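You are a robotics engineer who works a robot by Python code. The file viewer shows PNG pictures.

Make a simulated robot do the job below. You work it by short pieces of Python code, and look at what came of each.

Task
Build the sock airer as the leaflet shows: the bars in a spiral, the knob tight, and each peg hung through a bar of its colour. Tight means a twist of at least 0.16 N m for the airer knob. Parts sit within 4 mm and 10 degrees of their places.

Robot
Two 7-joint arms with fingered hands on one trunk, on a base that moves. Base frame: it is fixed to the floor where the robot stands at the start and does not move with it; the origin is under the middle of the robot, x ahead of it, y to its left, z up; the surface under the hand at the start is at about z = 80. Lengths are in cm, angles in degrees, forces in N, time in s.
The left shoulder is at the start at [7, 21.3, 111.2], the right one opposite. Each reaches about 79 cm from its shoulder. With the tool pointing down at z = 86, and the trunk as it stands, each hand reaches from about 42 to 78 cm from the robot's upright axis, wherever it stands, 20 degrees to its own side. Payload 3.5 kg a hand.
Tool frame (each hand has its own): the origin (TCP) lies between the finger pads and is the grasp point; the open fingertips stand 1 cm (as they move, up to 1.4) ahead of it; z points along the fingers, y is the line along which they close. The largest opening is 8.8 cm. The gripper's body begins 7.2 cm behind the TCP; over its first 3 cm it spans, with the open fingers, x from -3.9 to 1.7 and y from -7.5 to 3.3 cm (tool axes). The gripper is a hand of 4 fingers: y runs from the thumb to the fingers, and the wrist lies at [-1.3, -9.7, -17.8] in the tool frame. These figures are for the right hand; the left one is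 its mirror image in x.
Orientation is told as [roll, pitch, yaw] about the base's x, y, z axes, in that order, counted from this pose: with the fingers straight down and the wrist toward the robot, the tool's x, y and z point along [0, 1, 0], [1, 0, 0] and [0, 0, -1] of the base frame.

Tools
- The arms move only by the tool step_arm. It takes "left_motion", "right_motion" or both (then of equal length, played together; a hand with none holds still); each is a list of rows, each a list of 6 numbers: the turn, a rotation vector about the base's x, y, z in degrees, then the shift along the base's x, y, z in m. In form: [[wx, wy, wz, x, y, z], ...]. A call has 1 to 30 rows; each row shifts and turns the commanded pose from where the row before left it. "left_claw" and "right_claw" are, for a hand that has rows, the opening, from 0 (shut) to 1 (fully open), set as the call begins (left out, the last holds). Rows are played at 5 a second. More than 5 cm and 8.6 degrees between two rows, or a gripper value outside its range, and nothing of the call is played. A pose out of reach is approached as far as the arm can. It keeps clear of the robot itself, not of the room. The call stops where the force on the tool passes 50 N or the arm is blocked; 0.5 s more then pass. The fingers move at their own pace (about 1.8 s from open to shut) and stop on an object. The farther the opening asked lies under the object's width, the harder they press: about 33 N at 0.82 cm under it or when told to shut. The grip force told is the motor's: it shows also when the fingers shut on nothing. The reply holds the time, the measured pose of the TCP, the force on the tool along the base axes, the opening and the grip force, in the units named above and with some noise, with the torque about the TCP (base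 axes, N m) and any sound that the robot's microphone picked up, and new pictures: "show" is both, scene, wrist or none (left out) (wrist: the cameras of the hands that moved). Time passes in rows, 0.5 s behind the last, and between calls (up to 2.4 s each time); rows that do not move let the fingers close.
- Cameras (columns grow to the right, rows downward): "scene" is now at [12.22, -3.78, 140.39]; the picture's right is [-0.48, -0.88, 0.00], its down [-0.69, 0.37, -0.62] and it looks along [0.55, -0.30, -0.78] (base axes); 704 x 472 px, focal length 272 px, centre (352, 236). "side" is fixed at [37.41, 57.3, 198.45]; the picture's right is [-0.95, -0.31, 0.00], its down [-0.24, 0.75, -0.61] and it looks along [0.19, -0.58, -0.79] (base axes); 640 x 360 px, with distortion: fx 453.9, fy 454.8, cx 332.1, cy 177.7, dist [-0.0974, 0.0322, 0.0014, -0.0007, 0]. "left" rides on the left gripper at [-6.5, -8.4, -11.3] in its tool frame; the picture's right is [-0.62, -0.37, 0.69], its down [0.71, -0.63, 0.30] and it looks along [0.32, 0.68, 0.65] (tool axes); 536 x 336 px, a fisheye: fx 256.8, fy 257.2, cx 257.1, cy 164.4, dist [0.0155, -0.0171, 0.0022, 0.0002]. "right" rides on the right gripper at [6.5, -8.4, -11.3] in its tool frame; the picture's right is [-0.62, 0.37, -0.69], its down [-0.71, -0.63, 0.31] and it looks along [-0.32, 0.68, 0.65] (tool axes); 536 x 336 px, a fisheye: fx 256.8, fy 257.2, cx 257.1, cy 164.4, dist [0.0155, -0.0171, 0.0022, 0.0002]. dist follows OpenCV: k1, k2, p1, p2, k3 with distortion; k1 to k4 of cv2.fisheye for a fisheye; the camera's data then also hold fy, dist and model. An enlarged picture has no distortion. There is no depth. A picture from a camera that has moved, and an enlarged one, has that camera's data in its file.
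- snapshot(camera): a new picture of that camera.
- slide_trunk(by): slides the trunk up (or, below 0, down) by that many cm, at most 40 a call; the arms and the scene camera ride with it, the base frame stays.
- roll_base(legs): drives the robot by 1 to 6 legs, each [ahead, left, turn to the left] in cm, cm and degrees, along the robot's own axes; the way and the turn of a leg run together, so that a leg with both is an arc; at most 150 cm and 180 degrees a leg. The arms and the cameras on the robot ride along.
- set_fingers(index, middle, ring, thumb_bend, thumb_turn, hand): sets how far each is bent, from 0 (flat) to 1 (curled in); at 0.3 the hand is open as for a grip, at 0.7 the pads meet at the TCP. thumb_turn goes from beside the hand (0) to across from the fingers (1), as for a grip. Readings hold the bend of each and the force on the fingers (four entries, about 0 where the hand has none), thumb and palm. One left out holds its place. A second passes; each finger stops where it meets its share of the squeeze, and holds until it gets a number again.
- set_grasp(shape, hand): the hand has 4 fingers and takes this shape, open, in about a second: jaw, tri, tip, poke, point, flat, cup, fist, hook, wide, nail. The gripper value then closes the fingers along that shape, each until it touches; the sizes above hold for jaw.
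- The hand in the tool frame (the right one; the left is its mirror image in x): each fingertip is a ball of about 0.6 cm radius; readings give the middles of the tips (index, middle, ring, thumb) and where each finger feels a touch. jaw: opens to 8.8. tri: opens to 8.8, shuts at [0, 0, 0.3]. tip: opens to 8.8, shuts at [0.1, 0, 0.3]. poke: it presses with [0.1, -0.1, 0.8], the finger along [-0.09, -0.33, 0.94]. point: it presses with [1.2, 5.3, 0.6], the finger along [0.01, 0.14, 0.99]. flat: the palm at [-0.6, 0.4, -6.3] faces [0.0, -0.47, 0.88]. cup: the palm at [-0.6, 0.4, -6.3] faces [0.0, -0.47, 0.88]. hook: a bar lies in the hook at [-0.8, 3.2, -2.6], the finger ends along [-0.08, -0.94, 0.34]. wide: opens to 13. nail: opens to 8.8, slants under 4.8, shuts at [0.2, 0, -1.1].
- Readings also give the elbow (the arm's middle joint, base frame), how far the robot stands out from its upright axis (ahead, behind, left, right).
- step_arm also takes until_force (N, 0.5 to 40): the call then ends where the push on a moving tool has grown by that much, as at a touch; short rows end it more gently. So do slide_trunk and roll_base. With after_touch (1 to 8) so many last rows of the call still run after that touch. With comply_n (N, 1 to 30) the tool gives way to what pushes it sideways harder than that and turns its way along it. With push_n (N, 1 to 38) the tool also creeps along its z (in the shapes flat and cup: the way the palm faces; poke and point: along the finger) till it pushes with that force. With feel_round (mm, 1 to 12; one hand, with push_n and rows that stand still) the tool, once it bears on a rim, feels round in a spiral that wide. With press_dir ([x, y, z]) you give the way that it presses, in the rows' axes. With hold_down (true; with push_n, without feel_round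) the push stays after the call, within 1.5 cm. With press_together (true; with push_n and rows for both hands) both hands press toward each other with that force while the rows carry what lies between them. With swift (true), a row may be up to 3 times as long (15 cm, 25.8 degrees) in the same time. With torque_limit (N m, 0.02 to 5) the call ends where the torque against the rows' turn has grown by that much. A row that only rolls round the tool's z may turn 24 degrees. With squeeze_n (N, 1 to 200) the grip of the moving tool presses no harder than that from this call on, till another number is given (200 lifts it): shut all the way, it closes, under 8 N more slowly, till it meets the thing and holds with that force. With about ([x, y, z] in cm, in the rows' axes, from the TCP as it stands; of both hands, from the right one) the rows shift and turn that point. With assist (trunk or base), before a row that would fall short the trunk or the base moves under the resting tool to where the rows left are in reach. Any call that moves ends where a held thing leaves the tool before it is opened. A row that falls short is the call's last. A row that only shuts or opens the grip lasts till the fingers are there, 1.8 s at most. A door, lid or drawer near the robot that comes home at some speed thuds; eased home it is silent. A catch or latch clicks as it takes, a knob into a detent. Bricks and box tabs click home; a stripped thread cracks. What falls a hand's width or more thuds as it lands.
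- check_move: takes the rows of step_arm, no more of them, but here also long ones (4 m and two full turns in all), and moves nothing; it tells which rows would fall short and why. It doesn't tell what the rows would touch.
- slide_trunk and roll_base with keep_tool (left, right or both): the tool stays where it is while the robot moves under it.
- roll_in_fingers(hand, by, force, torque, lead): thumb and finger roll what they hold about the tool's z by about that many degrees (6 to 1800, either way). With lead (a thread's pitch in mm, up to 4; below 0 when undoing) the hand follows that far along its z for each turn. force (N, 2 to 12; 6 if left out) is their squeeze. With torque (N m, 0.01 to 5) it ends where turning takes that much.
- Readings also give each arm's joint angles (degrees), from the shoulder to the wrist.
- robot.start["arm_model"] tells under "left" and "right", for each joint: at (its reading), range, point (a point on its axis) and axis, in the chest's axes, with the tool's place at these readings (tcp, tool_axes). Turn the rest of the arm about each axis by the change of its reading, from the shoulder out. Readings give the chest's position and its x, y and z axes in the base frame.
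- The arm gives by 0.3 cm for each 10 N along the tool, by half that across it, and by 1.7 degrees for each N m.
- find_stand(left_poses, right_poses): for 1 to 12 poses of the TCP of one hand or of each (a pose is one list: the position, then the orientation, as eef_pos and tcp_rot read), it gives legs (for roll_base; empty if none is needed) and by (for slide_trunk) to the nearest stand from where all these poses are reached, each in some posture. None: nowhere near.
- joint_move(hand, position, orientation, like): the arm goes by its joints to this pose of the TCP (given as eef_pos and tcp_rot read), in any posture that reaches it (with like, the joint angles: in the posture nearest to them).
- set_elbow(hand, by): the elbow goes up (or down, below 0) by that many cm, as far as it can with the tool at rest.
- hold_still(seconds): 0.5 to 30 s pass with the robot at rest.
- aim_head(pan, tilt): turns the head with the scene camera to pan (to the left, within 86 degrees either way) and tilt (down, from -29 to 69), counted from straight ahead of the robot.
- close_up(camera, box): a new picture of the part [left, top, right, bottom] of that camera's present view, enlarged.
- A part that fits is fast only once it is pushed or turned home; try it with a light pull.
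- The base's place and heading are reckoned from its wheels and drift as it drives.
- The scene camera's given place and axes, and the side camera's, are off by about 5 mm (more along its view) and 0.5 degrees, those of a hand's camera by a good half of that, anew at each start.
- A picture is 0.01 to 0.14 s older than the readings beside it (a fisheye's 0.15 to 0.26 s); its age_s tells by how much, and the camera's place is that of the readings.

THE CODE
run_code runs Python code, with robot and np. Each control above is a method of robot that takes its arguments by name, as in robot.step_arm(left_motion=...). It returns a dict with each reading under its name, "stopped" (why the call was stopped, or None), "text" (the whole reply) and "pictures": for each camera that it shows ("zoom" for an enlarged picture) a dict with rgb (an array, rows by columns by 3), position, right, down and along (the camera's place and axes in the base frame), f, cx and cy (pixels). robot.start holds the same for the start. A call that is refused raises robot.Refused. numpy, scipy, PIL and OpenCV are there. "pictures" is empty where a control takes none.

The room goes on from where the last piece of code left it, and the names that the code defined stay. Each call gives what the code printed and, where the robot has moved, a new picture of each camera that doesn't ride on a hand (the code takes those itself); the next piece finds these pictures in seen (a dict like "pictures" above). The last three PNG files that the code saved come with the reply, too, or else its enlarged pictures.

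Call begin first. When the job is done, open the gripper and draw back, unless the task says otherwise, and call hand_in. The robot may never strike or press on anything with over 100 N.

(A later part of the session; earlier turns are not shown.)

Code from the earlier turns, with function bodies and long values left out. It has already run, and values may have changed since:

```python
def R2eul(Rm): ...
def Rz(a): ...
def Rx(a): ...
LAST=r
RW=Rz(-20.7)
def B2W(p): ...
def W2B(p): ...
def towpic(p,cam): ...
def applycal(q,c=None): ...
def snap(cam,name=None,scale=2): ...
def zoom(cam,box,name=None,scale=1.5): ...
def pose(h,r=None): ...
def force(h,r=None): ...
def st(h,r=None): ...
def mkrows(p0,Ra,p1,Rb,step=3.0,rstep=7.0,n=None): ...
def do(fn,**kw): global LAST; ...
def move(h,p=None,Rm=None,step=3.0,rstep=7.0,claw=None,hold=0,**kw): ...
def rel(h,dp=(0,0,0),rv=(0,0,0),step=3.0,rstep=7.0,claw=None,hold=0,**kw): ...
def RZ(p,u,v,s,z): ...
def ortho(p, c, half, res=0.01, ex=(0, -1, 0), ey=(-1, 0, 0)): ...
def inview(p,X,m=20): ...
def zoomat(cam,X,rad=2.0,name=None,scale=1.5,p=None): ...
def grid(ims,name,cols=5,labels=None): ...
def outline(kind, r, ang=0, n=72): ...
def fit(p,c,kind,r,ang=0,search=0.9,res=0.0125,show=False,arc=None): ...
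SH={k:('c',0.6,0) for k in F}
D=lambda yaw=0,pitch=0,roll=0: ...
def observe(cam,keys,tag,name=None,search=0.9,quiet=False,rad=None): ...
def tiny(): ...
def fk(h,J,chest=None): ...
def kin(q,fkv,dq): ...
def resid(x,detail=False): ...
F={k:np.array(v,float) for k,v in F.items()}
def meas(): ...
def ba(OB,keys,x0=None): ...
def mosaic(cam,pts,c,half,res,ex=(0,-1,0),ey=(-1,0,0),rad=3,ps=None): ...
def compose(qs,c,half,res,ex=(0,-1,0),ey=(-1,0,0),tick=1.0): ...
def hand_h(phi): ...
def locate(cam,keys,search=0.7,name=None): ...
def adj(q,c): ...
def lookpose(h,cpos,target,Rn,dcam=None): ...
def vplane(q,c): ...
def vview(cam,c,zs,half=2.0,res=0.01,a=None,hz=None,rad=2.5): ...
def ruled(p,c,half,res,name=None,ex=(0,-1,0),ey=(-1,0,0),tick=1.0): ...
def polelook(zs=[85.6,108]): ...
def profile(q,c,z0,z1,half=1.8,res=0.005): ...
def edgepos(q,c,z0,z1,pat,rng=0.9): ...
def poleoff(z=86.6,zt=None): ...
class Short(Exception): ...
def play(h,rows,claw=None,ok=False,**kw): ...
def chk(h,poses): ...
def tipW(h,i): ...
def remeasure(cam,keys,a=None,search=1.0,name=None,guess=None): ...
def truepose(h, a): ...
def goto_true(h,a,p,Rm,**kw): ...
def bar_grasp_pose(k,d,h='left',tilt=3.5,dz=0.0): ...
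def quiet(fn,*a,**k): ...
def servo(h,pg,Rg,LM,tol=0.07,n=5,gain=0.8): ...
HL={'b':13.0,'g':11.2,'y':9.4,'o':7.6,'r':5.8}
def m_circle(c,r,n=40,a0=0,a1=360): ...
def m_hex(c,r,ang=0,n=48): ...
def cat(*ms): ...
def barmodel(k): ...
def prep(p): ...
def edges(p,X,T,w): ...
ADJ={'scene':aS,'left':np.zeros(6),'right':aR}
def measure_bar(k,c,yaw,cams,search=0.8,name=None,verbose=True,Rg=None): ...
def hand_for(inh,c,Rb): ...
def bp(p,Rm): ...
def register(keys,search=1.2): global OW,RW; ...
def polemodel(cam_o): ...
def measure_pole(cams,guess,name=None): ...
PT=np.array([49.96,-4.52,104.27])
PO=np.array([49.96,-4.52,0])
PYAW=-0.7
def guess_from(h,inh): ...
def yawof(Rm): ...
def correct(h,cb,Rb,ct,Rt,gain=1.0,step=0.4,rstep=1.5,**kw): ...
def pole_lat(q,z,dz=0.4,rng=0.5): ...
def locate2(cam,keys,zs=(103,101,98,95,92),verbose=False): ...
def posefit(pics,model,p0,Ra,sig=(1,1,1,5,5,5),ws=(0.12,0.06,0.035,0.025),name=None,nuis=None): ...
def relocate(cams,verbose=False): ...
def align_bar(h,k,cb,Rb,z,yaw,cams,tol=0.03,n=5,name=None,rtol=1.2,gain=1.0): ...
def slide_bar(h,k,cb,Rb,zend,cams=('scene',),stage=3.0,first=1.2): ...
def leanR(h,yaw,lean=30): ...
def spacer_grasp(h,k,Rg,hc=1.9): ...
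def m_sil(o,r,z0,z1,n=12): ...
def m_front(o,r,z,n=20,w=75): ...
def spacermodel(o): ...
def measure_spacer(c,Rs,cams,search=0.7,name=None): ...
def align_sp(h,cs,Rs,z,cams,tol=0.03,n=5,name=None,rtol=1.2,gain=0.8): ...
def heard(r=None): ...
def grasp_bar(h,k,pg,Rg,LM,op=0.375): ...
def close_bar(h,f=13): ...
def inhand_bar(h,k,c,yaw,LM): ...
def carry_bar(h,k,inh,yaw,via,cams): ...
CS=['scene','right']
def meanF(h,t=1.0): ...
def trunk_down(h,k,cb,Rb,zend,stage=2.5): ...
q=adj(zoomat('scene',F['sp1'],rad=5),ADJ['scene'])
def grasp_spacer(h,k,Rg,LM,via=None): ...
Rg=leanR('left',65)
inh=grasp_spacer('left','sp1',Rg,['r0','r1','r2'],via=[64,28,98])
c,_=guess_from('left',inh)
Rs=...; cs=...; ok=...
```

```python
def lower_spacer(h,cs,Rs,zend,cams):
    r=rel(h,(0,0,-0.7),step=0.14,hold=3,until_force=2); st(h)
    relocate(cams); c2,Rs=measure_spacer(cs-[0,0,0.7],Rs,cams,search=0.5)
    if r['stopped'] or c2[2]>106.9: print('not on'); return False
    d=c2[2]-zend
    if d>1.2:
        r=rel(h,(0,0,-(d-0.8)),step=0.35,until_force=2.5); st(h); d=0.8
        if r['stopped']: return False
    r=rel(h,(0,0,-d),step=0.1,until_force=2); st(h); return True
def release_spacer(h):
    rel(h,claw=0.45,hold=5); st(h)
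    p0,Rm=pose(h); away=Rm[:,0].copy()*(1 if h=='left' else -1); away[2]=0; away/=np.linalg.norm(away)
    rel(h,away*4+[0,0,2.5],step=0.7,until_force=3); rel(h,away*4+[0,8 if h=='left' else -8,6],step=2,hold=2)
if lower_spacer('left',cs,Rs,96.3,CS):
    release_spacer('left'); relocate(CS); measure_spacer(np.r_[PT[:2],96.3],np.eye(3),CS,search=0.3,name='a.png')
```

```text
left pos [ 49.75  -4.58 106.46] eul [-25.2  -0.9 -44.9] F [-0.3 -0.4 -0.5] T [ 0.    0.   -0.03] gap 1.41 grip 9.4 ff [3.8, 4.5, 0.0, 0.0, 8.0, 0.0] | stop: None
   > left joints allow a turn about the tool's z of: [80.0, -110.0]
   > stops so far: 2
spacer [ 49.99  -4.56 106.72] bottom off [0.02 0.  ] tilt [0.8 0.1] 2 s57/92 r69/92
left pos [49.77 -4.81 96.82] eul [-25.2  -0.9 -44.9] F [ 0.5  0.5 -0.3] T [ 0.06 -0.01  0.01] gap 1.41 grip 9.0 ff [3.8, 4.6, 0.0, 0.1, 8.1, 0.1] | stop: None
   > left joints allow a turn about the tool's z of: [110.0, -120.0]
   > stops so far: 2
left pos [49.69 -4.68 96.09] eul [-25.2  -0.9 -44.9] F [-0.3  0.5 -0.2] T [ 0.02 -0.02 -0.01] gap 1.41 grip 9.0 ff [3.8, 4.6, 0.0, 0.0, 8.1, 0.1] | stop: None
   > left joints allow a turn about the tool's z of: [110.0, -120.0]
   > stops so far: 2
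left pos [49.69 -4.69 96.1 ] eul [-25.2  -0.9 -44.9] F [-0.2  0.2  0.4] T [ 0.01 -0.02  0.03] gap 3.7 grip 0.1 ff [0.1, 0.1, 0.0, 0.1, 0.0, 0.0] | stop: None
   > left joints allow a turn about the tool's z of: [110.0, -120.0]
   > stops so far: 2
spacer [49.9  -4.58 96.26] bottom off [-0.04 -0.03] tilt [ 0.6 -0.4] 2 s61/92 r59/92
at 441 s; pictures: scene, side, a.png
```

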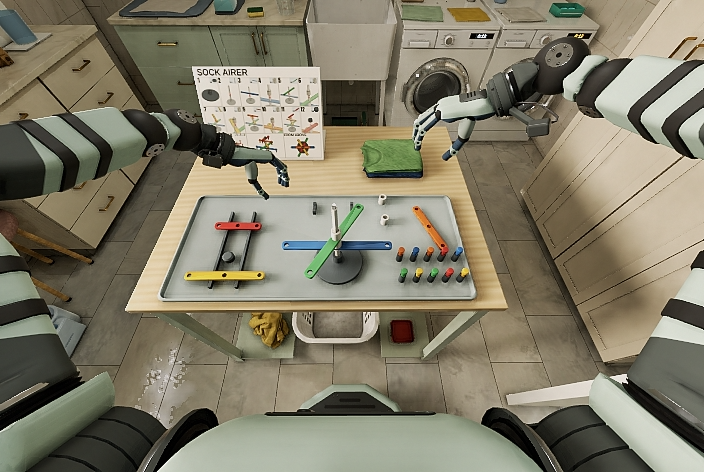

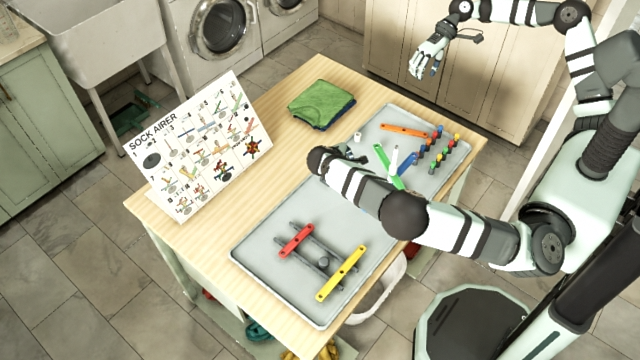

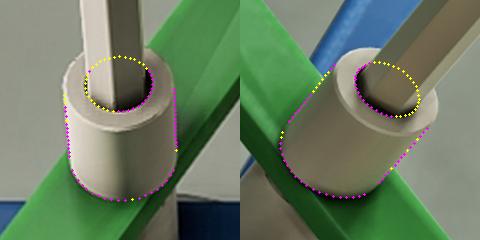

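```python
relocate(CS)
for k,K,z,yaw in (('b','B',89.9,-0.6),('g','G',93.5,-121)):
    c,Rb=measure_bar(k,np.r_[PT[:2],z],yaw,CS,search=0.5)
    for s,n in((1,'0'),(-1,'2')): F[K+n]=c+Rb@[0,s*HL[k],0]; SH[K+n]=('c',0.6,0)
remeasure('scene',['y0','y1','y2','r0','r1','r2'],ADJ['scene'])
q=adj(zoomat('scene',[47,-33,85],rad=8),ADJ['scene']); ruled(q,[47.5,-33,85],(12,6),0.02,'a.png')
q=adj(zoomat('right',[50,-25,85],rad=5),ADJ['right']); ruled(q,[50,-25,85],(6,6),0.02,'b.png'); print(q['position'])
```

```text
bar b [49.94 -4.55 89.9 ] eul [ 0.1 -1.7 -0.4] [(1, 's'), (-1, 's'), (1, 'r'), (-1, 'r')] s37/88 s36/88 r36/40 r29/40 sd [ 0.01 -0.02 -0.02 -0.   -0.03  0.  ]
bar g [49.94 -4.52 93.46] eul [   0.     2.1 -121. ] [(1, 's'), (-1, 's'), (1, 'r'), (-1, 'r')] s40/88 s41/88 r39/40 r39/40 sd [ 0.01 -0.01  0.   -0.   -0.02 -0.  ]
y0 [45.13 35.36 82.43] moved [-0.01 -0.  ] q 1.00 ang 0.0
y1 [45.14 25.95 82.44] moved [ 0. -0.] q 0.99 ang 0.1
y2 [45.14 16.53 82.44] moved [ 0.01 -0.01] q 1.00 ang 0.0
r0 [61.96 31.94 82.44] moved [0.01 0.01] q 0.99 ang 0.0
r1 [61.84 26.14 82.43] moved [-0.  0.] q 1.00 ang -1.3
r2 [61.7  20.33 82.44] moved [-0.01  0.  ] q 1.00 ang 0.0
[ 45.65 -32.88 125.81]
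at 441 s; pictures: a.png, b.png
```

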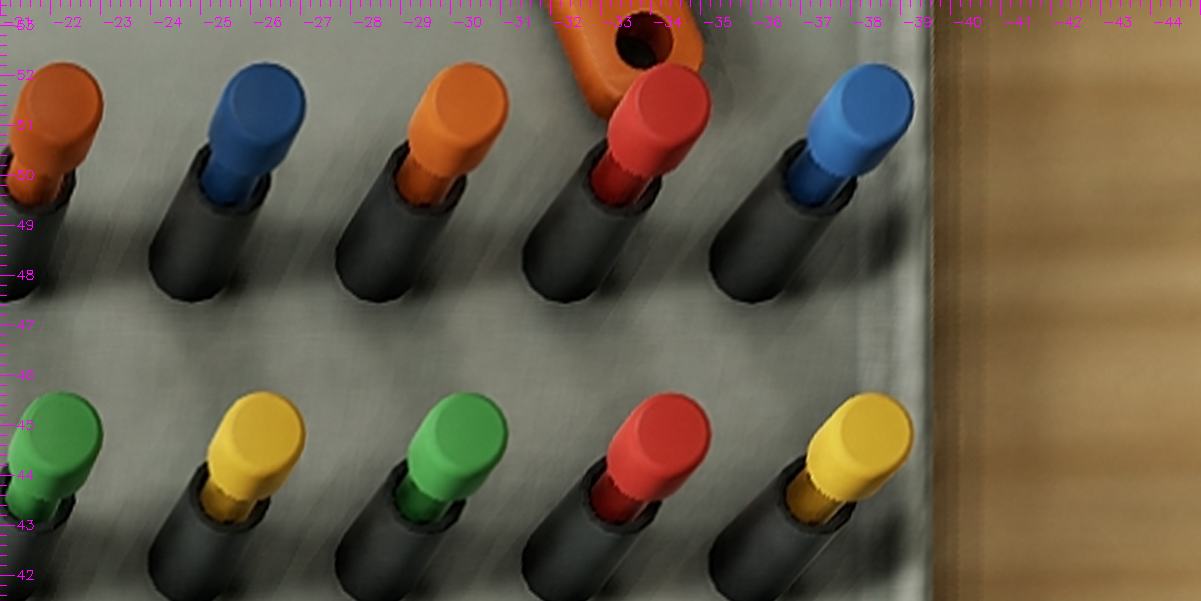

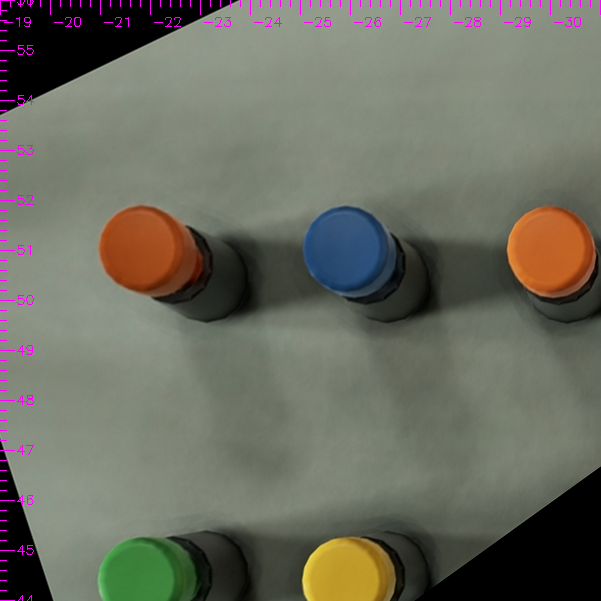

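```python
pg,Rg=bar_grasp_pose('y',5.15,dz=0.0); print(pg,R2eul(Rg))
print(chk('left',[([50,28,100],Rg),(pg+[0,0,3],Rg),(pg,Rg)]))
move('left',[50,28,100],Rg)
a=grasp_bar('left','y',pg,Rg,['y0','y1','y2','r0','r1','r2'])
close_bar('left')
rel('left',(0,0,2.5),step=0.5,hold=3); st('left')
inh=inhand_bar('left','y',F['y1']+[0.3,0,2.4],4,['r0','r1','r2','B0']); tiny()
```

```text
[45.14 31.1  82.54] [-3.5   0.    0.02]
every row is in reach
locate left [('y1', [0.01, -0.01]), ('y2', [0.02, -0.02]), ('r0', [-0.0, 0.02]), ('r1', [0.0, 0.02]), ('r2', [0.02, 0.01])] adj [-0.    0.02  0.01  0.06  0.01  0.06] cost 0.4
left pos [44.95 31.12 82.54] eul [-3.3 -0.1  0.1] F [ 0.3  0.4 -0.3] T [ 0.05  0.01 -0.02] gap 3.28 grip 0.1 ff [0.1, 0.1, 0.1, 0.0, 0.1, 0.0] | stop: None
   > left joints allow a turn about the tool's z of: [210.0, -260.0]
   > stops so far: 2
servo 1 err [-0.02 -0.07  0.04] rot [-0.14  0.06  0.05]
left pos [45.15 31.1  82.6 ] eul [-3.4 -0.1  0. ] F [ 0.4  0.  -0.1] T [-0.01 -0.01  0.  ] gap 2.02 grip 6.0 ff [3.3, 1.5, 0.9, 0.0, 5.7, 0.0] | stop: None
   > left joints allow a turn about the tool's z of: [210.0, -260.0]
   > stops so far: 2
[[-0.64, 1.04, 0.3], [0.95, 1.13, 0.3], [2.3, 0.99, 0.08], [0.02, -1.31, 0.2]]
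[[-0.61, 1.17, 0.3], [0.89, 1.05, 0.21], [2.29, 1.03, 0.11], [0.01, -1.26, 0.22]] [7.1, 3.1, 2.4, 0.0, 12.5, 0.1]
left pos [45.19 31.12 85.09] eul [-3.4  0.3  0.1] F [ 0.4 -0.4 -0.2] T [0.03 0.02 0.  ] gap 1.81 grip 12.7 ff [6.6, 3.0, 2.7, 0.0, 12.3, 0.0] | stop: None
   > left joints allow a turn about the tool's z of: [210.0, -250.0]
   > stops so far: 2
bar y [45.59 25.87 84.88] eul [1.6 0.5 3.7] [(0, 'l'), (-1, 'l'), (0, 's'), (-1, 's')] l43/48 l34/40 s98/128 s87/88 sd [-0.01  0.06 -0.08  0.   -0.02  0.01]
inhand [-5.23  0.39  0.39]
at 454 s; pictures: scene, side, t.png
```

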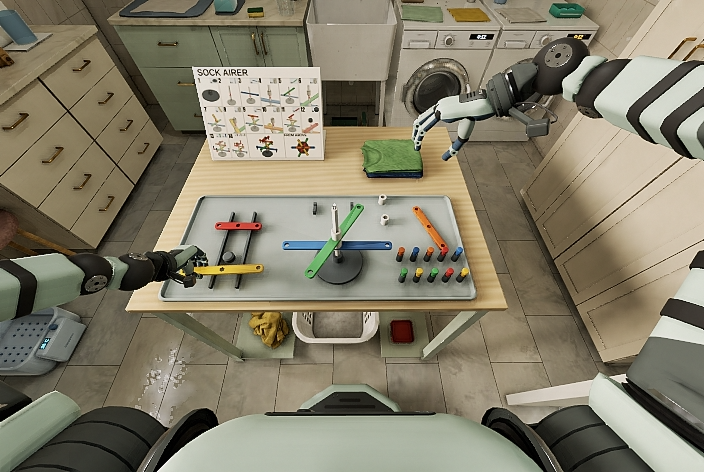

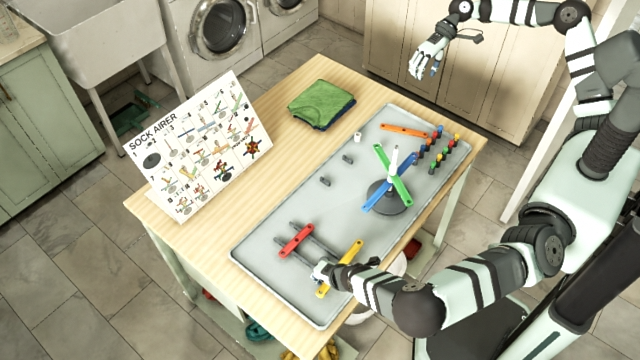

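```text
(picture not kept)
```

```python
LMK=['sp3','sp2','o1','o0','r1','r2','B0','B2','G0','G2']; ZS=(103,101,98.5)
yy=-60+PYAW
cb,Rb=carry_bar('left','y',inh,yy,[([50,26,98],0),([53,16,110],-30)],CS); print(LAST['left_joint angles'])
cb,Rb,ok=align_bar('left','y',cb,Rb,106.7,yy,CS,tol=0.12,n=3,rtol=2); print(ok)
if ok: cb,Rb,ok=align_bar('left','y',cb,Rb,105.3,yy,CS,tol=0.03,n=6,name='a.png',gain=0.8); print(ok)
st('left')
```

```text
left pos [ 54.55  -1.85 107.62] eul [ -5.2  -0.2 -64.1] F [-0.7 -0.2 -1. ] T [ 0.03 -0.01 -0.03] gap 1.83 grip 13.6 ff [7.4, 4.1, 0.7, 0.0, 12.4, 0.0] | stop: None
   > left joints allow a turn about the tool's z of: [80.0, -120.0]
   > stops so far: 2
bar y [ 49.96  -4.37 107.28] eul [  2.7  -0.3 -61.5] [(0, 's'), (-1, 's'), (0, 'r'), (-1, 'r')] s95/119 s79/88 r40/48 r30/40 sd [ 0.   -0.03  0.02 -0.   -0.   -0.  ]
[132.4, 20.6, 36.1, 87.8, 7.1, -36.4, -60.6]
bar y [ 49.85  -4.44 106.67] eul [  0.8  -0.5 -61.1] [(0, 's'), (1, 's'), (-1, 's'), (0, 'r'), (-1, 'r')] s112/128 s77/88 s77/88 r39/48 r28/40 sd [ 0.   -0.03 -0.02 -0.   -0.    0.  ]
bar y [ 49.95  -4.55 106.69] eul [  0.9  -0.1 -61.1] [(0, 's'), (1, 's'), (-1, 's'), (0, 'r'), (-1, 'r')] s114/128 s78/88 s81/88 r41/48 r33/40 sd [ 0.01 -0.06  0.01 -0.   -0.02 -0.  ]
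aligned [-0.    0.02] [-0.35  0.85  0.35]
True
bar y [ 50.02  -4.52 105.26] eul [  0.3  -0.4 -60.6] [(0, 's'), (1, 's'), (-1, 's'), (0, 'r'), (-1, 'r')] s104/128 s66/88 s72/88 r41/48 r29/40 sd [ 0.01 -0.04 -0.01 -0.   -0.05  0.  ]
bar y [ 50.07  -4.57 105.28] eul [  0.3  -0.4 -60.6] [(0, 's'), (1, 's'), (-1, 's'), (0, 'r'), (-1, 'r')] s97/128 s69/88 s73/88 r36/48 r29/40 sd [ 0.01 -0.03 -0.01 -0.   -0.05  0.  ]
bar y [ 49.99  -4.53 105.3 ] eul [  0.3  -0.5 -60.6] [(0, 's'), (1, 's'), (-1, 's'), (0, 'r'), (-1, 'r')] s103/128 s67/88 s72/88 r43/48 r26/40 sd [ 0.01 -0.02 -0.01 -0.   -0.04  0.  ]
bar y [ 49.95  -4.47 105.3 ] eul [  0.3  -0.1 -60.6] [(0, 's'), (1, 's'), (-1, 's'), (0, 'r'), (-1, 'r')] s101/128 s67/88 s75/88 r48/48 r30/40 sd [ 0.01 -0.02  0.01 -0.   -0.04 -0.  ]
bar y [ 49.97  -4.53 105.33] eul [  0.3  -0.1 -60.6] [(0, 's'), (1, 's'), (-1, 's'), (0, 'r'), (-1, 'r')] s104/128 s69/88 s74/88 r48/48 r32/40 sd [ 0.01 -0.02  0.   -0.   -0.03 -0.  ]
aligned [-0.02  0.01] [-0.1   0.31 -0.14]
True
left pos [ 54.59  -1.95 105.49] eul [ -8.6   0.1 -63. ] F [-0.6  0.4 -0.2] T [-0.02 -0.02  0.03] gap 1.84 grip 12.4 ff [7.3, 4.5, 0.9, 0.0, 12.5, 0.0] | stop: None
   > left joints allow a turn about the tool's z of: [80.0, -120.0]
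   > stops so far: 2
at 472 s; pictures: scene, side, a.png
```

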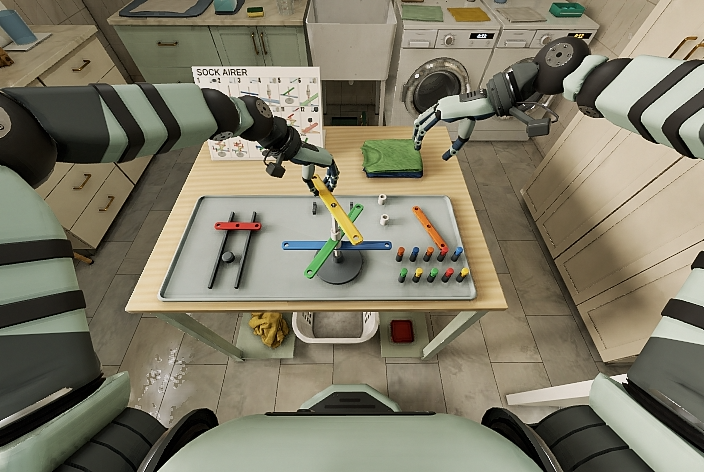

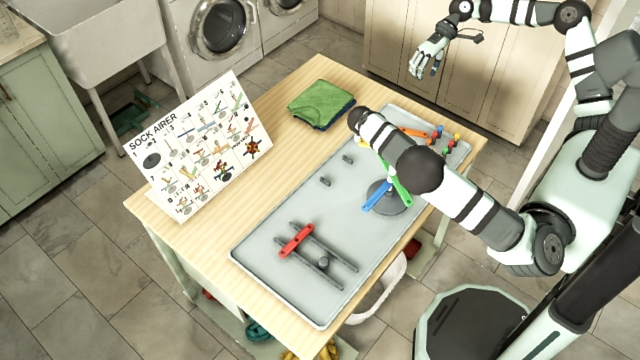

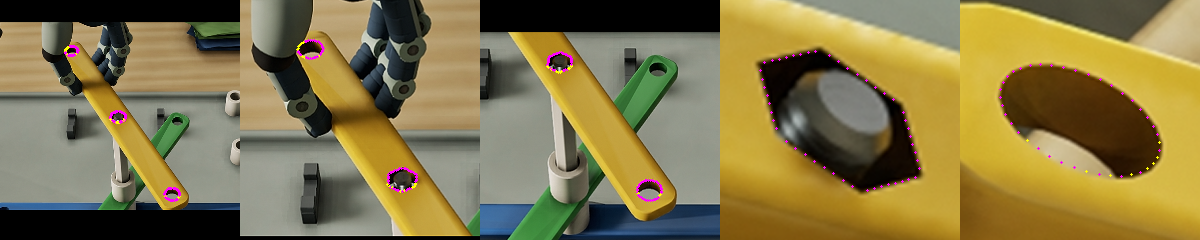

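```python
def enter_bar(h,k,cb,Rb,cams):
    d=cb[2]-104.72
    r=rel(h,(0,0,-d),step=0.11,hold=3,until_force=2); st(h)
    relocate(cams); c2,R2=measure_bar(k,cb-[0,0,d-0.1],yawof(Rb),cams,search=0.6,Rg=Rb)
    return c2,R2,(not r['stopped']) and c2[2]<104.92
def slide_bar(h,k,cb,Rb,zend,cams,stage=2.5):
    while cb[2]>zend+0.15:
        z0=pose(h)[0][2]; d=min(stage,cb[2]-zend); r=rel(h,(0,0,-d),step=0.3,hold=3,until_force=2.5)
        f=np.array(LAST.get(h+'_mean force',LAST[h+'_force']))@RW
        if r['stopped']: d=z0-pose(h)[0][2]; do('hold_still',seconds=0.5)
        for c in cams: ADJ[c]=quiet(locate,c,LMK[:8])
        g=np.r_[PT[:2],cb[2]-d]; cb,Rb=measure_bar(k,g,yawof(Rb),cams,search=0.8,Rg=Rb); print('   F',f,r['stopped'],heard(r))
        if r['stopped'] or abs(cb[2]-g[2])>0.4 or Rb[2,2]<np.cos(np.radians(6.5)): print('check'); return cb,Rb,False
    return cb,Rb,True
cb,Rb,ok=enter_bar('left','y',cb,Rb,CS); print(ok)
if ok:
    _,Rb=correct('left',cb,Rb,cb-[0,0,0.3],Rz(yy)@Rx(1.5),step=0.1,rstep=0.5,hold=1); cb=cb-[0,0,0.3]
    cb,Rb,ok=slide_bar('left','y',cb,Rb,97.25,CS); print(ok)
st('left'); tiny()
```

```text
left pos [ 54.39  -1.96 104.77] eul [ -8.6   0.1 -63. ] F [ 0.2  0.1 -0.4] T [ 0.01 -0.01  0.02] gap 1.9 grip 12.4 ff [7.8, 4.0, 0.9, 0.0, 12.6, 0.1] | stop: None
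   > left joints allow a turn about the tool's z of: [80.0, -120.0]
   > stops so far: 2
bar y [ 49.93  -4.53 104.74] eul [  0.1  -0.4 -61.2] [(0, 's'), (1, 's'), (-1, 's'), (0, 'r'), (-1, 'r')] s99/128 s65/88 s66/88 r41/48 r33/40 sd [ 0.01 -0.02 -0.01 -0.   -0.05  0.  ]
True
bar y [ 49.93  -4.52 102.23] eul [ -0.3   2.1 -60.2] [(-1, 's'), (-1, 'r')] s56/88 r40/40 sd [ 0.01 -0.04  0.07 -0.   -0.03 -0.01]
   F [ 0.61  0.84 -0.03] None []
bar y [49.92 -4.52 99.64] eul [ -0.2   2.6 -59.7] [(-1, 's'), (-1, 'r')] s52/88 r40/40 sd [ 0.01 -0.05  0.06 -0.   -0.03 -0.01]
   F [0.96 0.85 0.  ] None []
bar y [49.93 -4.53 97.12] eul [  0.3   1.8 -60.3] [(-1, 's'), (-1, 'r')] s60/88 r39/40 sd [ 0.01 -0.07  0.06 -0.   -0.03 -0.01]
   F [ 0.32  0.27 -0.32] None []
True
left pos [54.46 -1.94 97.3 ] eul [ -7.3   0.6 -62.3] F [ 0.1 -0.6 -0.4] T [ 0.02 -0.05  0.  ] gap 1.87 grip 12.7 ff [6.9, 4.6, 1.2, 0.0, 12.8, 0.0] | stop: None
   > left joints allow a turn about the tool's z of: [80.0, -130.0]
   > stops so far: 2
at 483 s; pictures: scene, side, t.png
```

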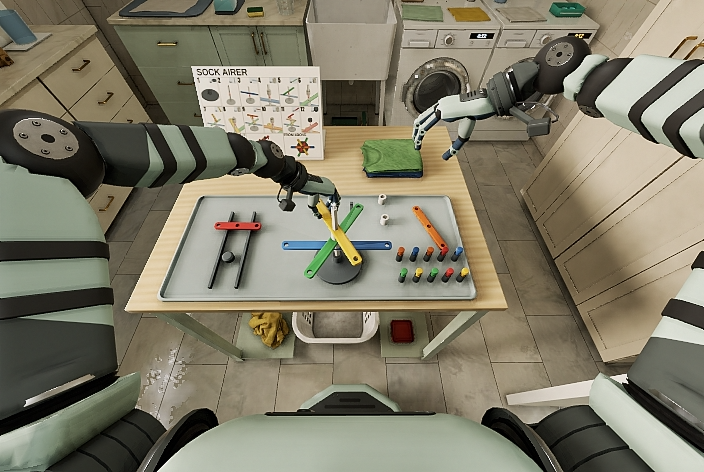

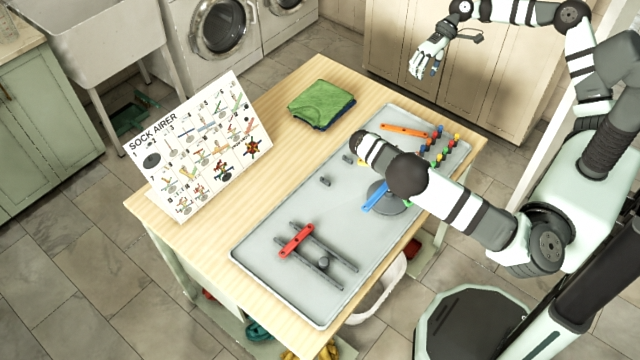

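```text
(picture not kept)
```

```python
def release_bar(h):
    rel(h,claw=0.42,hold=5); st(h)
    p0,Rm=pose(h); away=Rm[:,0].copy()*(1 if h=='left' else -1); away[2]=0; away/=np.linalg.norm(away)
    rel(h,(0,0,2.2),step=0.5,until_force=3); rel(h,away*2+[0,0,3],step=1.5); rel(h,[0,10 if h=='left' else -10,6],step=2.5,hold=2)
release_bar('left')
pl,Rl=lookpose('left',np.array([46,24,125.]),[50,-4.5,101],Rz(-70)@D(0,-10)); print(pl,R2eul(Rl)); print(chk('left',[(pl,Rl)]))
move('left',pl,Rl,hold=3,claw=0.5)
relocate(['scene','right','left'],True)
c,Rb=measure_bar('y',np.r_[PT[:2],97.1],-60.5,['scene','right','left'],search=0.5)
for s,n in((1,'0'),(-1,'2')): F['Y'+n]=c+Rb@[0,s*HL['y'],0]; SH['Y'+n]=('c',0.6,0)
snap('left','a.png',1.5)
for k in ('sp3','sp2'):
  for yaw in (0,-30,-60):
    Rg=leanR('right',yaw); pg=spacer_grasp('right',k,Rg)
    print(k,yaw,chk('right',[([62,-26,100],Rg),(pg+[0,0,4],Rg),(pg,Rg)])[:200])
```

```text
left pos [54.47 -1.94 97.31] eul [ -7.3   0.6 -62.3] F [ 0.1 -0.6 -0.7] T [ 0.    0.   -0.03] gap 3.76 grip 0.0 ff [0.0, 0.0, 0.0, 0.0, 0.1, 0.0] | stop: None
   > left joints allow a turn about the tool's z of: [80.0, -130.0]
   > stops so far: 2
[ 53.89  14.55 115.57] [ -6.41 -14.73 -75.12]
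every row is in reach
scene ['sp3', 'sp2', 'o1', 'o0', 'r1', 'r2', 'B0', 'B2', 'G0', 'G2'] [(103, np.float64(0.003), 6.8), (101, np.float64(0.0), 8.5), (98.5, np.float64(-0.002), 1.9)] [ 0.02 -0.08 -0.01 -0.05 -0.01 -0.  ] cost 2.0
right ['sp3', 'sp2', 'r1', 'r2', 'B0', 'B2', 'G0', 'G2'] [(103, np.float64(-0.005), 6.5), (101, np.float64(-0.007), 4.6), (98.5, np.float64(-0.007), 5.6)] [ 0.05 -0.21 -0.01 -0.07  0.05 -0.24] cost 6.1
left ['sp2', 'o1', 'o0', 'B2', 'G0', 'G2'] [(103, np.float64(0.013), 8.1), (101, np.float64(0.013), 7.1), (98.5, np.float64(0.015), 6.3)] [-0.05  0.16  0.03  0.12  0.07  0.08] cost 3.1
bar y [49.92 -4.53 97.09] eul [ -0.    0.5 -60.6] [(1, 's'), (-1, 's'), (1, 'r'), (-1, 'r'), (1, 'l'), (-1, 'l')] s56/88 s57/88 r38/40 r35/40 l21/40 l25/40 sd [-0.   -0.04 -0.01  0.   -0.03  0.02  0.   -0.02 -0.  ]
sp3 0 every row is in reach
sp3 -30 every row is in reach
sp3 -60 every row is in reach
sp2 0 right hand would fall short: row 3 (row 3: the arm is stretched; short by 2.9 cm and 0.0 degrees; the last pose is in reach with the trunk moved by -5.0 cm; with assist the robot looks for a place fro
sp2 -30 every row is in reach
sp2 -60 every row is in reach
at 491 s; pictures: scene, side, a.png
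```

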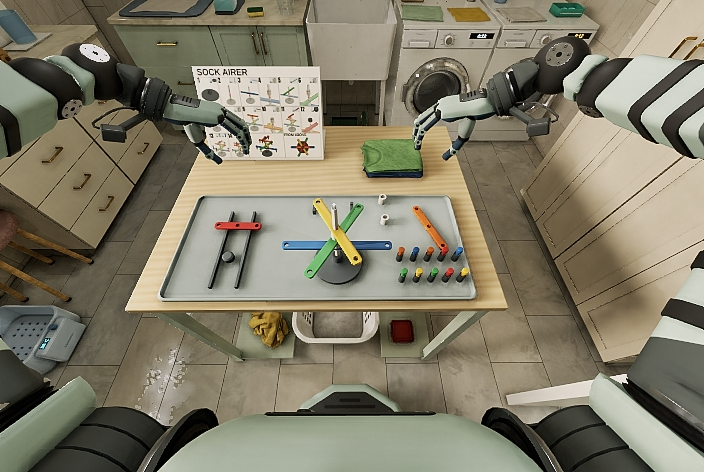

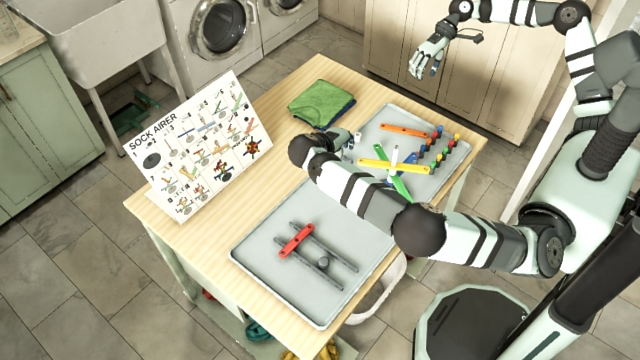

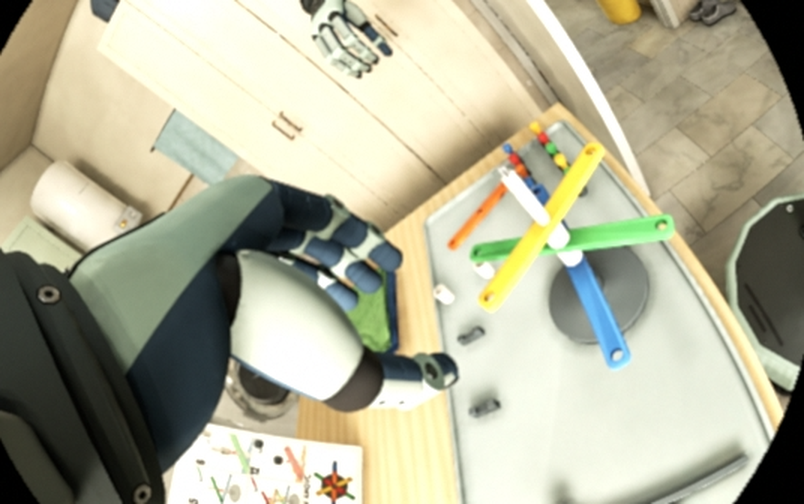

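```python
Rg=leanR('right',0)
inh=grasp_spacer('right','sp3',Rg,['sp2','o0','o1','G0'],via=[62,-26,104])
zoomat('right',F['sp3'],rad=3.5,name='a.png',scale=1);
```

```text
locate right [('G0', [-0.01, 0.18])] adj [ 0.07  0.05  0.08 -0.02  0.04 -0.01] cost 1.1
right pos [ 64.28 -18.78  82.95] eul [30.2 -0.1  0.3] F [-0.9 -0.   0.6] T [0.03 0.   0.02] gap 3.74 grip 0.0 ff [0.0, 0.0, 0.0, 0.1, 0.0, 0.0] | stop: None
   > right joints allow a turn about the tool's z of: [80.0, -40.0]
   > stops so far: 2
servo 0 err [-0.07  0.16 -0.07] rot [-0.09  0.09 -0.29]
right pos [ 64.26 -18.77  82.97] eul [30.2 -0.1  0.3] F [0.4 0.8 0.8] T [ 0.03 -0.01 -0.02] gap 1.6 grip 5.7 ff [4.4, 1.8, 0.1, 0.0, 5.9, 0.1] | stop: None
   > right joints allow a turn about the tool's z of: [80.0, -40.0]
   > stops so far: 2
[[0.42, 1.11, 0.27], [-0.8, 1.0, 0.44], None, [-0.06, -1.1, 0.33]]
at 503 s; pictures: scene, side, a.png
```

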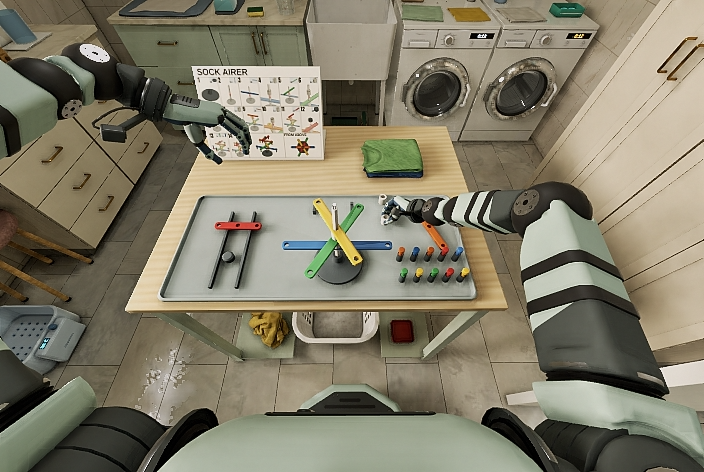

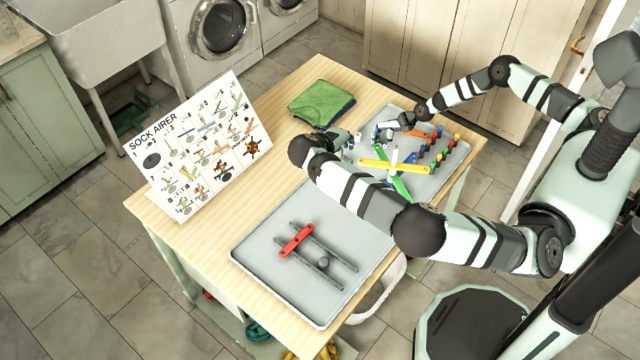

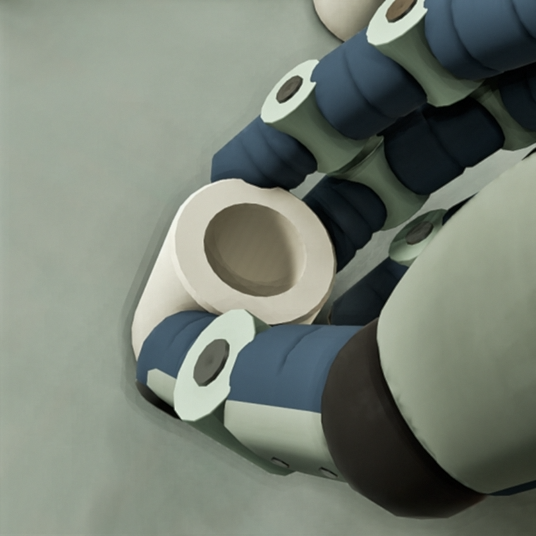

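```python
CS=['scene','left']; LMK=['sp2','o1','o0','B0','B2','G0','G2','Y0','Y2','r1']; ZS=(103,101.5,100)
def carry_spacer(h,inh,dyaw,cams):
    rel(h,(0,0,3),step=0.7); rel(h,(-3,-3,14),step=3); rel(h,(-2,0,11),step=3)
    way=hand_for(inh,PO+[0,0,111],Rz(dyaw)); print(chk(h,[way]))
    move(h,*way,step=2.5); rel(h,(0,0,-1.6),step=0.5,hold=3); st(h); print(LAST.get(h+'_touch'))
    relocate(cams); c,_=guess_from(h,inh)
    cs,Rs=measure_spacer(c,np.eye(3),cams,name='b.png')
    cs,Rs,ok=align_sp(h,cs,Rs,108.7,cams,tol=0.12,n=3,rtol=2); print(ok)
    if ok: cs,Rs,ok=align_sp(h,cs,Rs,107.35,cams,tol=0.036,n=5,name='a.png'); print(ok)
    return cs,Rs,ok
cs,Rs,ok=carry_spacer('right',inh,45,CS)
```

```text
every row is in reach
right pos [ 50.29  -4.69 109.11] eul [30.4 -0.3 45. ] F [-0.4  0.8  0.3] T [-0.06  0.02 -0.01] gap 1.62 grip 9.2 ff [5.8, 2.8, 0.1, 0.0, 8.3, 0.0] | stop: None
   > right joints allow a turn about the tool's z of: [90.0, -60.0]
   > stops so far: 2
[[0.38, 1.0, 0.31], [-0.84, 1.03, 0.4], None, [-0.1, -1.17, 0.24]]
spacer [ 50.28  -4.77 109.25] bottom off [ 0.29 -0.19] tilt [1.3 0.7] 2 s73/92 l73/92
spacer [ 49.97  -4.65 108.71] bottom off [-0.19  0.07] tilt [4.1 4.1] 0 s67/92 l72/92
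spacer [ 49.92  -4.44 108.7 ] bottom off [-0.04  0.06] tilt [-0.5 -0. ] 2 s66/92 l73/92
aligned [ 0.04 -0.06  0.  ] [0.45 0.03 0.  ]
True
spacer [ 50.02  -4.53 107.3 ] bottom off [ 0.05 -0.03] tilt [-0.4  0.1] 2 s74/92 l65/92
spacer [ 49.84  -4.46 107.38] bottom off [ 0.01 -0.09] tilt [-3.  -2.7] 2 s75/92 l60/92
spacer [ 50.    -4.45 107.25] bottom off [0.03 0.08] tilt [0.3 0.1] 2 s74/92 l66/92
spacer [ 49.91  -4.45 107.41] bottom off [-0.05  0.08] tilt [0.3 0. ] 2 s76/92 l63/92
spacer [ 49.93  -4.55 107.34] bottom off [-0.09  0.02] tilt [0.9 1.2] 2 s69/92 l64/92
False
at 520 s; pictures: scene, side, b.png, a.png
```

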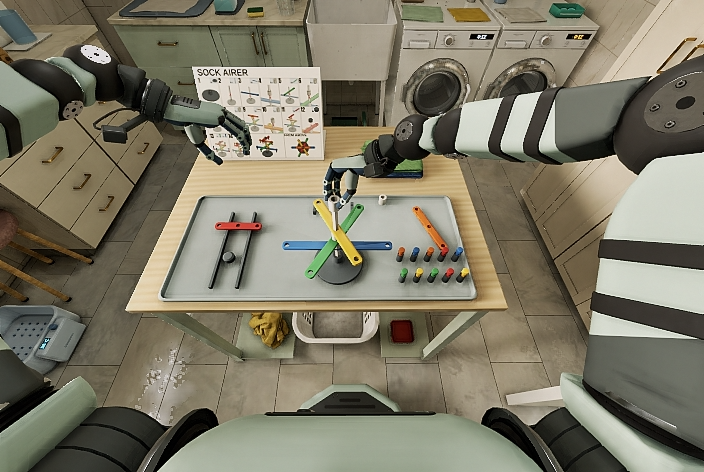

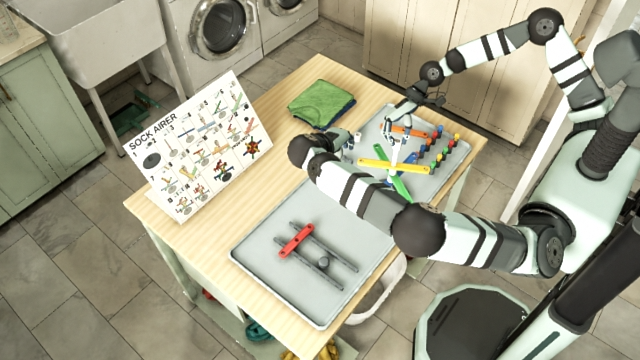

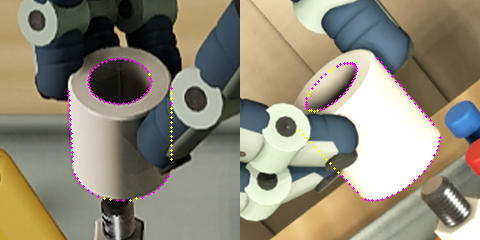

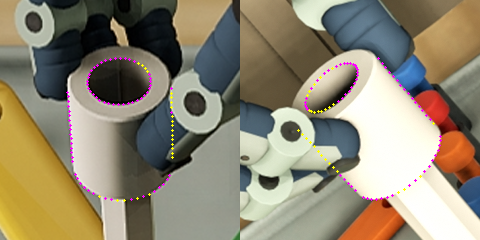

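```python
cs,Rs,ok=align_sp('right',cs,Rs,107.3,CS,tol=0.04,n=6,name='a.png',rtol=2.2,gain=0.7); print(ok)
if ok and lower_spacer('right',cs,Rs,99.9,CS):
    release_spacer('right'); relocate(CS); measure_spacer(np.r_[PT[:2],99.9],np.eye(3),CS,search=0.3,name='a.png')
```

```text
spacer [ 49.99  -4.63 107.29] bottom off [-0.03 -0.07] tilt [0.8 1.1] 2 s77/92 l64/92
spacer [ 50.    -4.65 107.29] bottom off [ 0.01 -0.07] tilt [1.1 0.5] 2 s70/92 l64/92
spacer [ 50.05  -4.53 107.31] bottom off [0.07 0.04] tilt [1.1 0.4] 2 s75/92 l66/92
spacer [ 49.97  -4.62 107.35] bottom off [-0.01 -0.04] tilt [1.1 0.4] 2 s73/92 l65/92
spacer [ 50.02  -4.6  107.26] bottom off [ 0.04 -0.02] tilt [1.2 0.4] 2 s72/92 l69/92
spacer [ 49.94  -4.56 107.32] bottom off [-0.04  0.02] tilt [1.2 0.4] 2 s75/92 l67/92
False
at 525 s; pictures: scene, side, a.png
```

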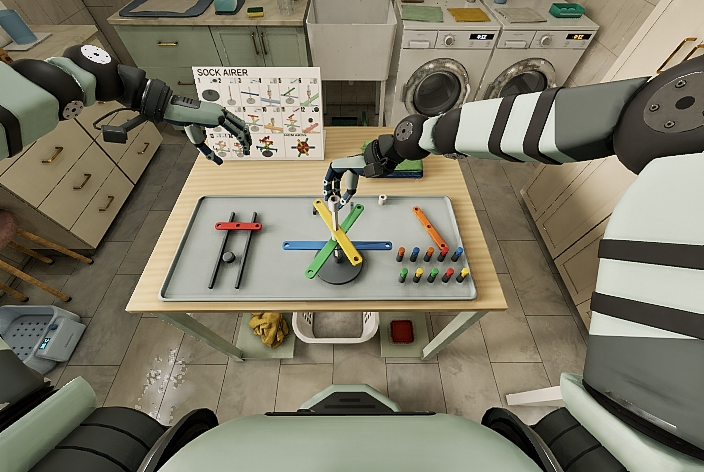

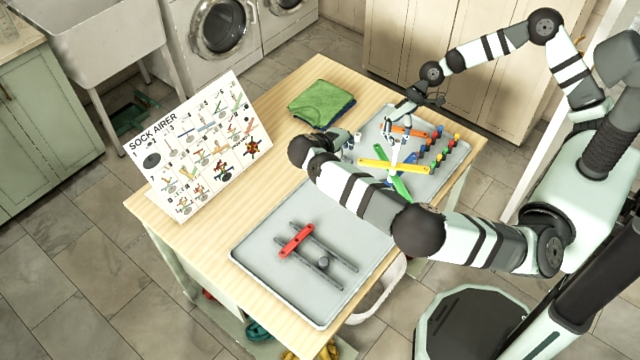

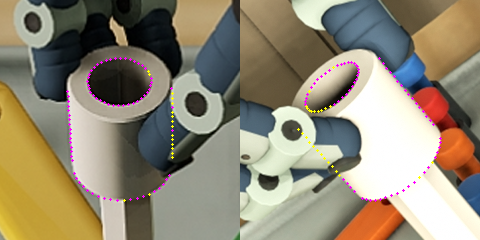

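```python
if lower_spacer('right',cs,Rs,99.9,CS):
    release_spacer('right'); relocate(CS); measure_spacer(np.r_[PT[:2],99.9],np.eye(3),CS,search=0.3,name='a.png')
```

```text
right pos [ 49.9   -4.31 106.44] eul [28.4 -0.5 45.5] F [-1.1 -0.6  0.1] T [ 0.01 -0.02  0.03] gap 1.71 grip 6.1 ff [3.9, 2.1, 0.0, 0.0, 5.5, 0.0] | stop: None
   > right joints allow a turn about the tool's z of: [80.0, -70.0]
   > stops so far: 2
spacer [ 49.88  -4.49 106.67] bottom off [-0.04  0.04] tilt [ 0.2 -0.8] 2 s75/92 l60/92
right pos [ 50.05  -4.41 100.48] eul [28.4 -0.5 45.5] F [ 0.4 -0.6 -0.7] T [-0.02  0.02 -0.02] gap 1.71 grip 6.6 ff [4.1, 1.7, 0.0, 0.0, 5.4, 0.0] | stop: None
   > right joints allow a turn about the tool's z of: [90.0, -70.0]
   > stops so far: 2
right pos [50.07 -4.35 99.64] eul [28.5 -0.5 45.5] F [-0.8  0.9  0.6] T [ 0.01  0.   -0.02] gap 1.6 grip 6.0 ff [4.0, 2.0, 0.0, 0.0, 5.4, 0.0] | stop: None
   > right joints allow a turn about the tool's z of: [90.0, -70.0]
   > stops so far: 2
right pos [50.07 -4.35 99.62] eul [28.5 -0.5 45.5] F [-0.5 -0.2  0.8] T [0.01 0.   0.01] gap 3.9 grip 0.0 ff [0.1, 0.0, 0.0, 0.0, 0.0, 0.1] | stop: None
   > right joints allow a turn about the tool's z of: [90.0, -70.0]
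   > stops so far: 2
spacer [49.99 -4.58 99.87] bottom off [ 0.03 -0.04] tilt [0.3 0. ] 2 s48/92 l68/92
at 540 s; pictures: scene, side, a.png
```

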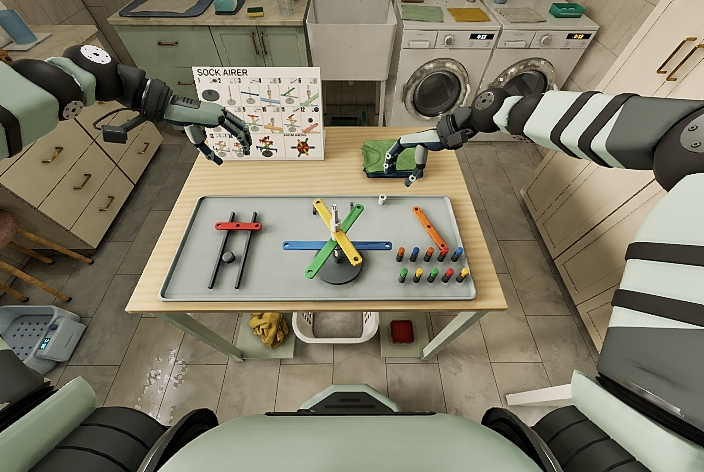

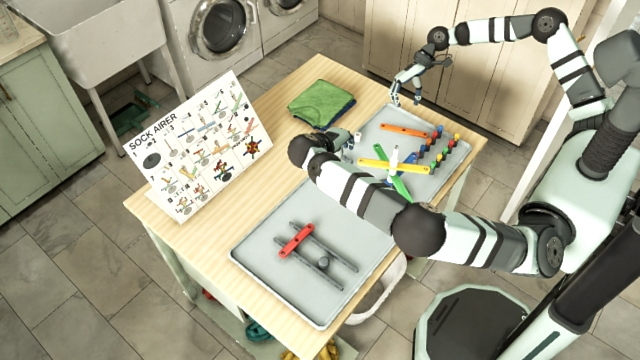

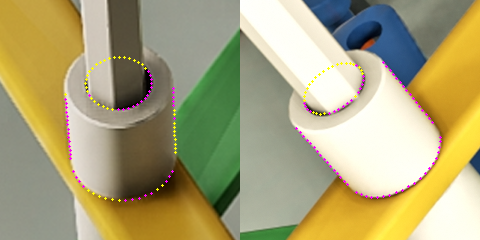

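```python
pg,Rg=bar_grasp_pose('o',4.0,h='right',dz=0.2); print(pg,R2eul(Rg))
way=[([60,-30,104],D(0)),([59,-34,98],Rg),(pg+[0,0,3],Rg),(pg,Rg)]; print(chk('right',way))
for p,Rm in way[:2]: move('right',p,Rm,claw=0.38)
move('right',pg+[0,0,2.5],Rg,step=1.5,hold=3); st('right'); print(LAST['right_joint angles'])
LM=['o0','o1','o2','sp2']
a=locate('right',LM); goto_true('right',a,pg+[0,0,0.5],Rg,step=0.5,until_force=3,hold=2); st('right')
a=locate('right',LM); tp,_=truepose('right',a); print(tp)
r=rel('right',(pg[0]-tp[0],pg[1]-tp[1],-0.9),step=0.07,until_force=1.5); do('hold_still',seconds=0.5); st('right'); print(LAST.get('right_touch'),LAST['right_mean force'],LAST['right_fingertips'])
a=locate('right',LM); print(truepose('right',a)[0])
p0,Rm=pose('right'); zoomat('right',p0+Rm[:,0]*1.5,rad=5,name='a.png',scale=1.2);
```

```text
[ 58.43 -34.05  81.54] [  3.5    0.   -67.65]
every row is in reach
right pos [ 58.5  -34.07  83.97] eul [  3.6  -0.1 -67.7] F [ 0.4 -0.1  0.3] T [-0.   -0.02  0.04] gap 3.35 grip 0.0 ff [0.0, 0.0, 0.0, 0.0, 0.1, 0.0] | stop: None
   > right joints allow a turn about the tool's z of: [50.0, -140.0]
   > stops so far: 2
[104.9, -3.5, 11.3, 74.5, 44.8, -9.3, 57.7]
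locate right [('o0', [0.13, 0.19]), ('o1', [0.13, 0.19])] adj [ 0.14  0.04  0.11 -0.04  0.12 -0.01] cost 3.3
right pos [ 58.7  -33.76  82.16] eul [  3.6  -0.1 -67.7] F [-0.5 -0.1  0.9] T [ 0.   -0.01  0.02] gap 3.35 grip 0.0 ff [0.1, 0.1, 0.0, 0.1, 0.0, 0.1] | stop: None
   > right joints allow a turn about the tool's z of: [50.0, -140.0]
   > stops so far: 2
locate right [('o0', [0.21, 0.16]), ('o1', [0.18, 0.17])] adj [ 0.14  0.09  0.14 -0.03  0.13 -0.1 ] cost 5.1
[ 58.52 -33.94  82.15]
right pos [ 58.58 -33.87  81.56] eul [  3.5  -0.1 -67.5] F [ 0.8  0.8 -0.2] T [ 0.04 -0.01  0.  ] gap 3.35 grip 0.1 ff [0.0, 0.1, 0.1, 0.1, 0.0, 0.0] | stop: None
   > stops so far: 2
None [0.0, -0.02, -0.29] [[0.53, 2.28, 0.25], [-0.84, 2.3, 0.31], [-2.29, 2.28, 0.01], [0.01, -2.36, 0.35]]
locate right [('o0', [0.25, 0.09]), ('o1', [0.19, 0.08])] adj [ 0.09  0.12  0.14 -0.07  0.09 -0.07] cost 4.1
[ 58.4  -33.99  81.5 ]
at 552 s; pictures: scene, side, a.png
```

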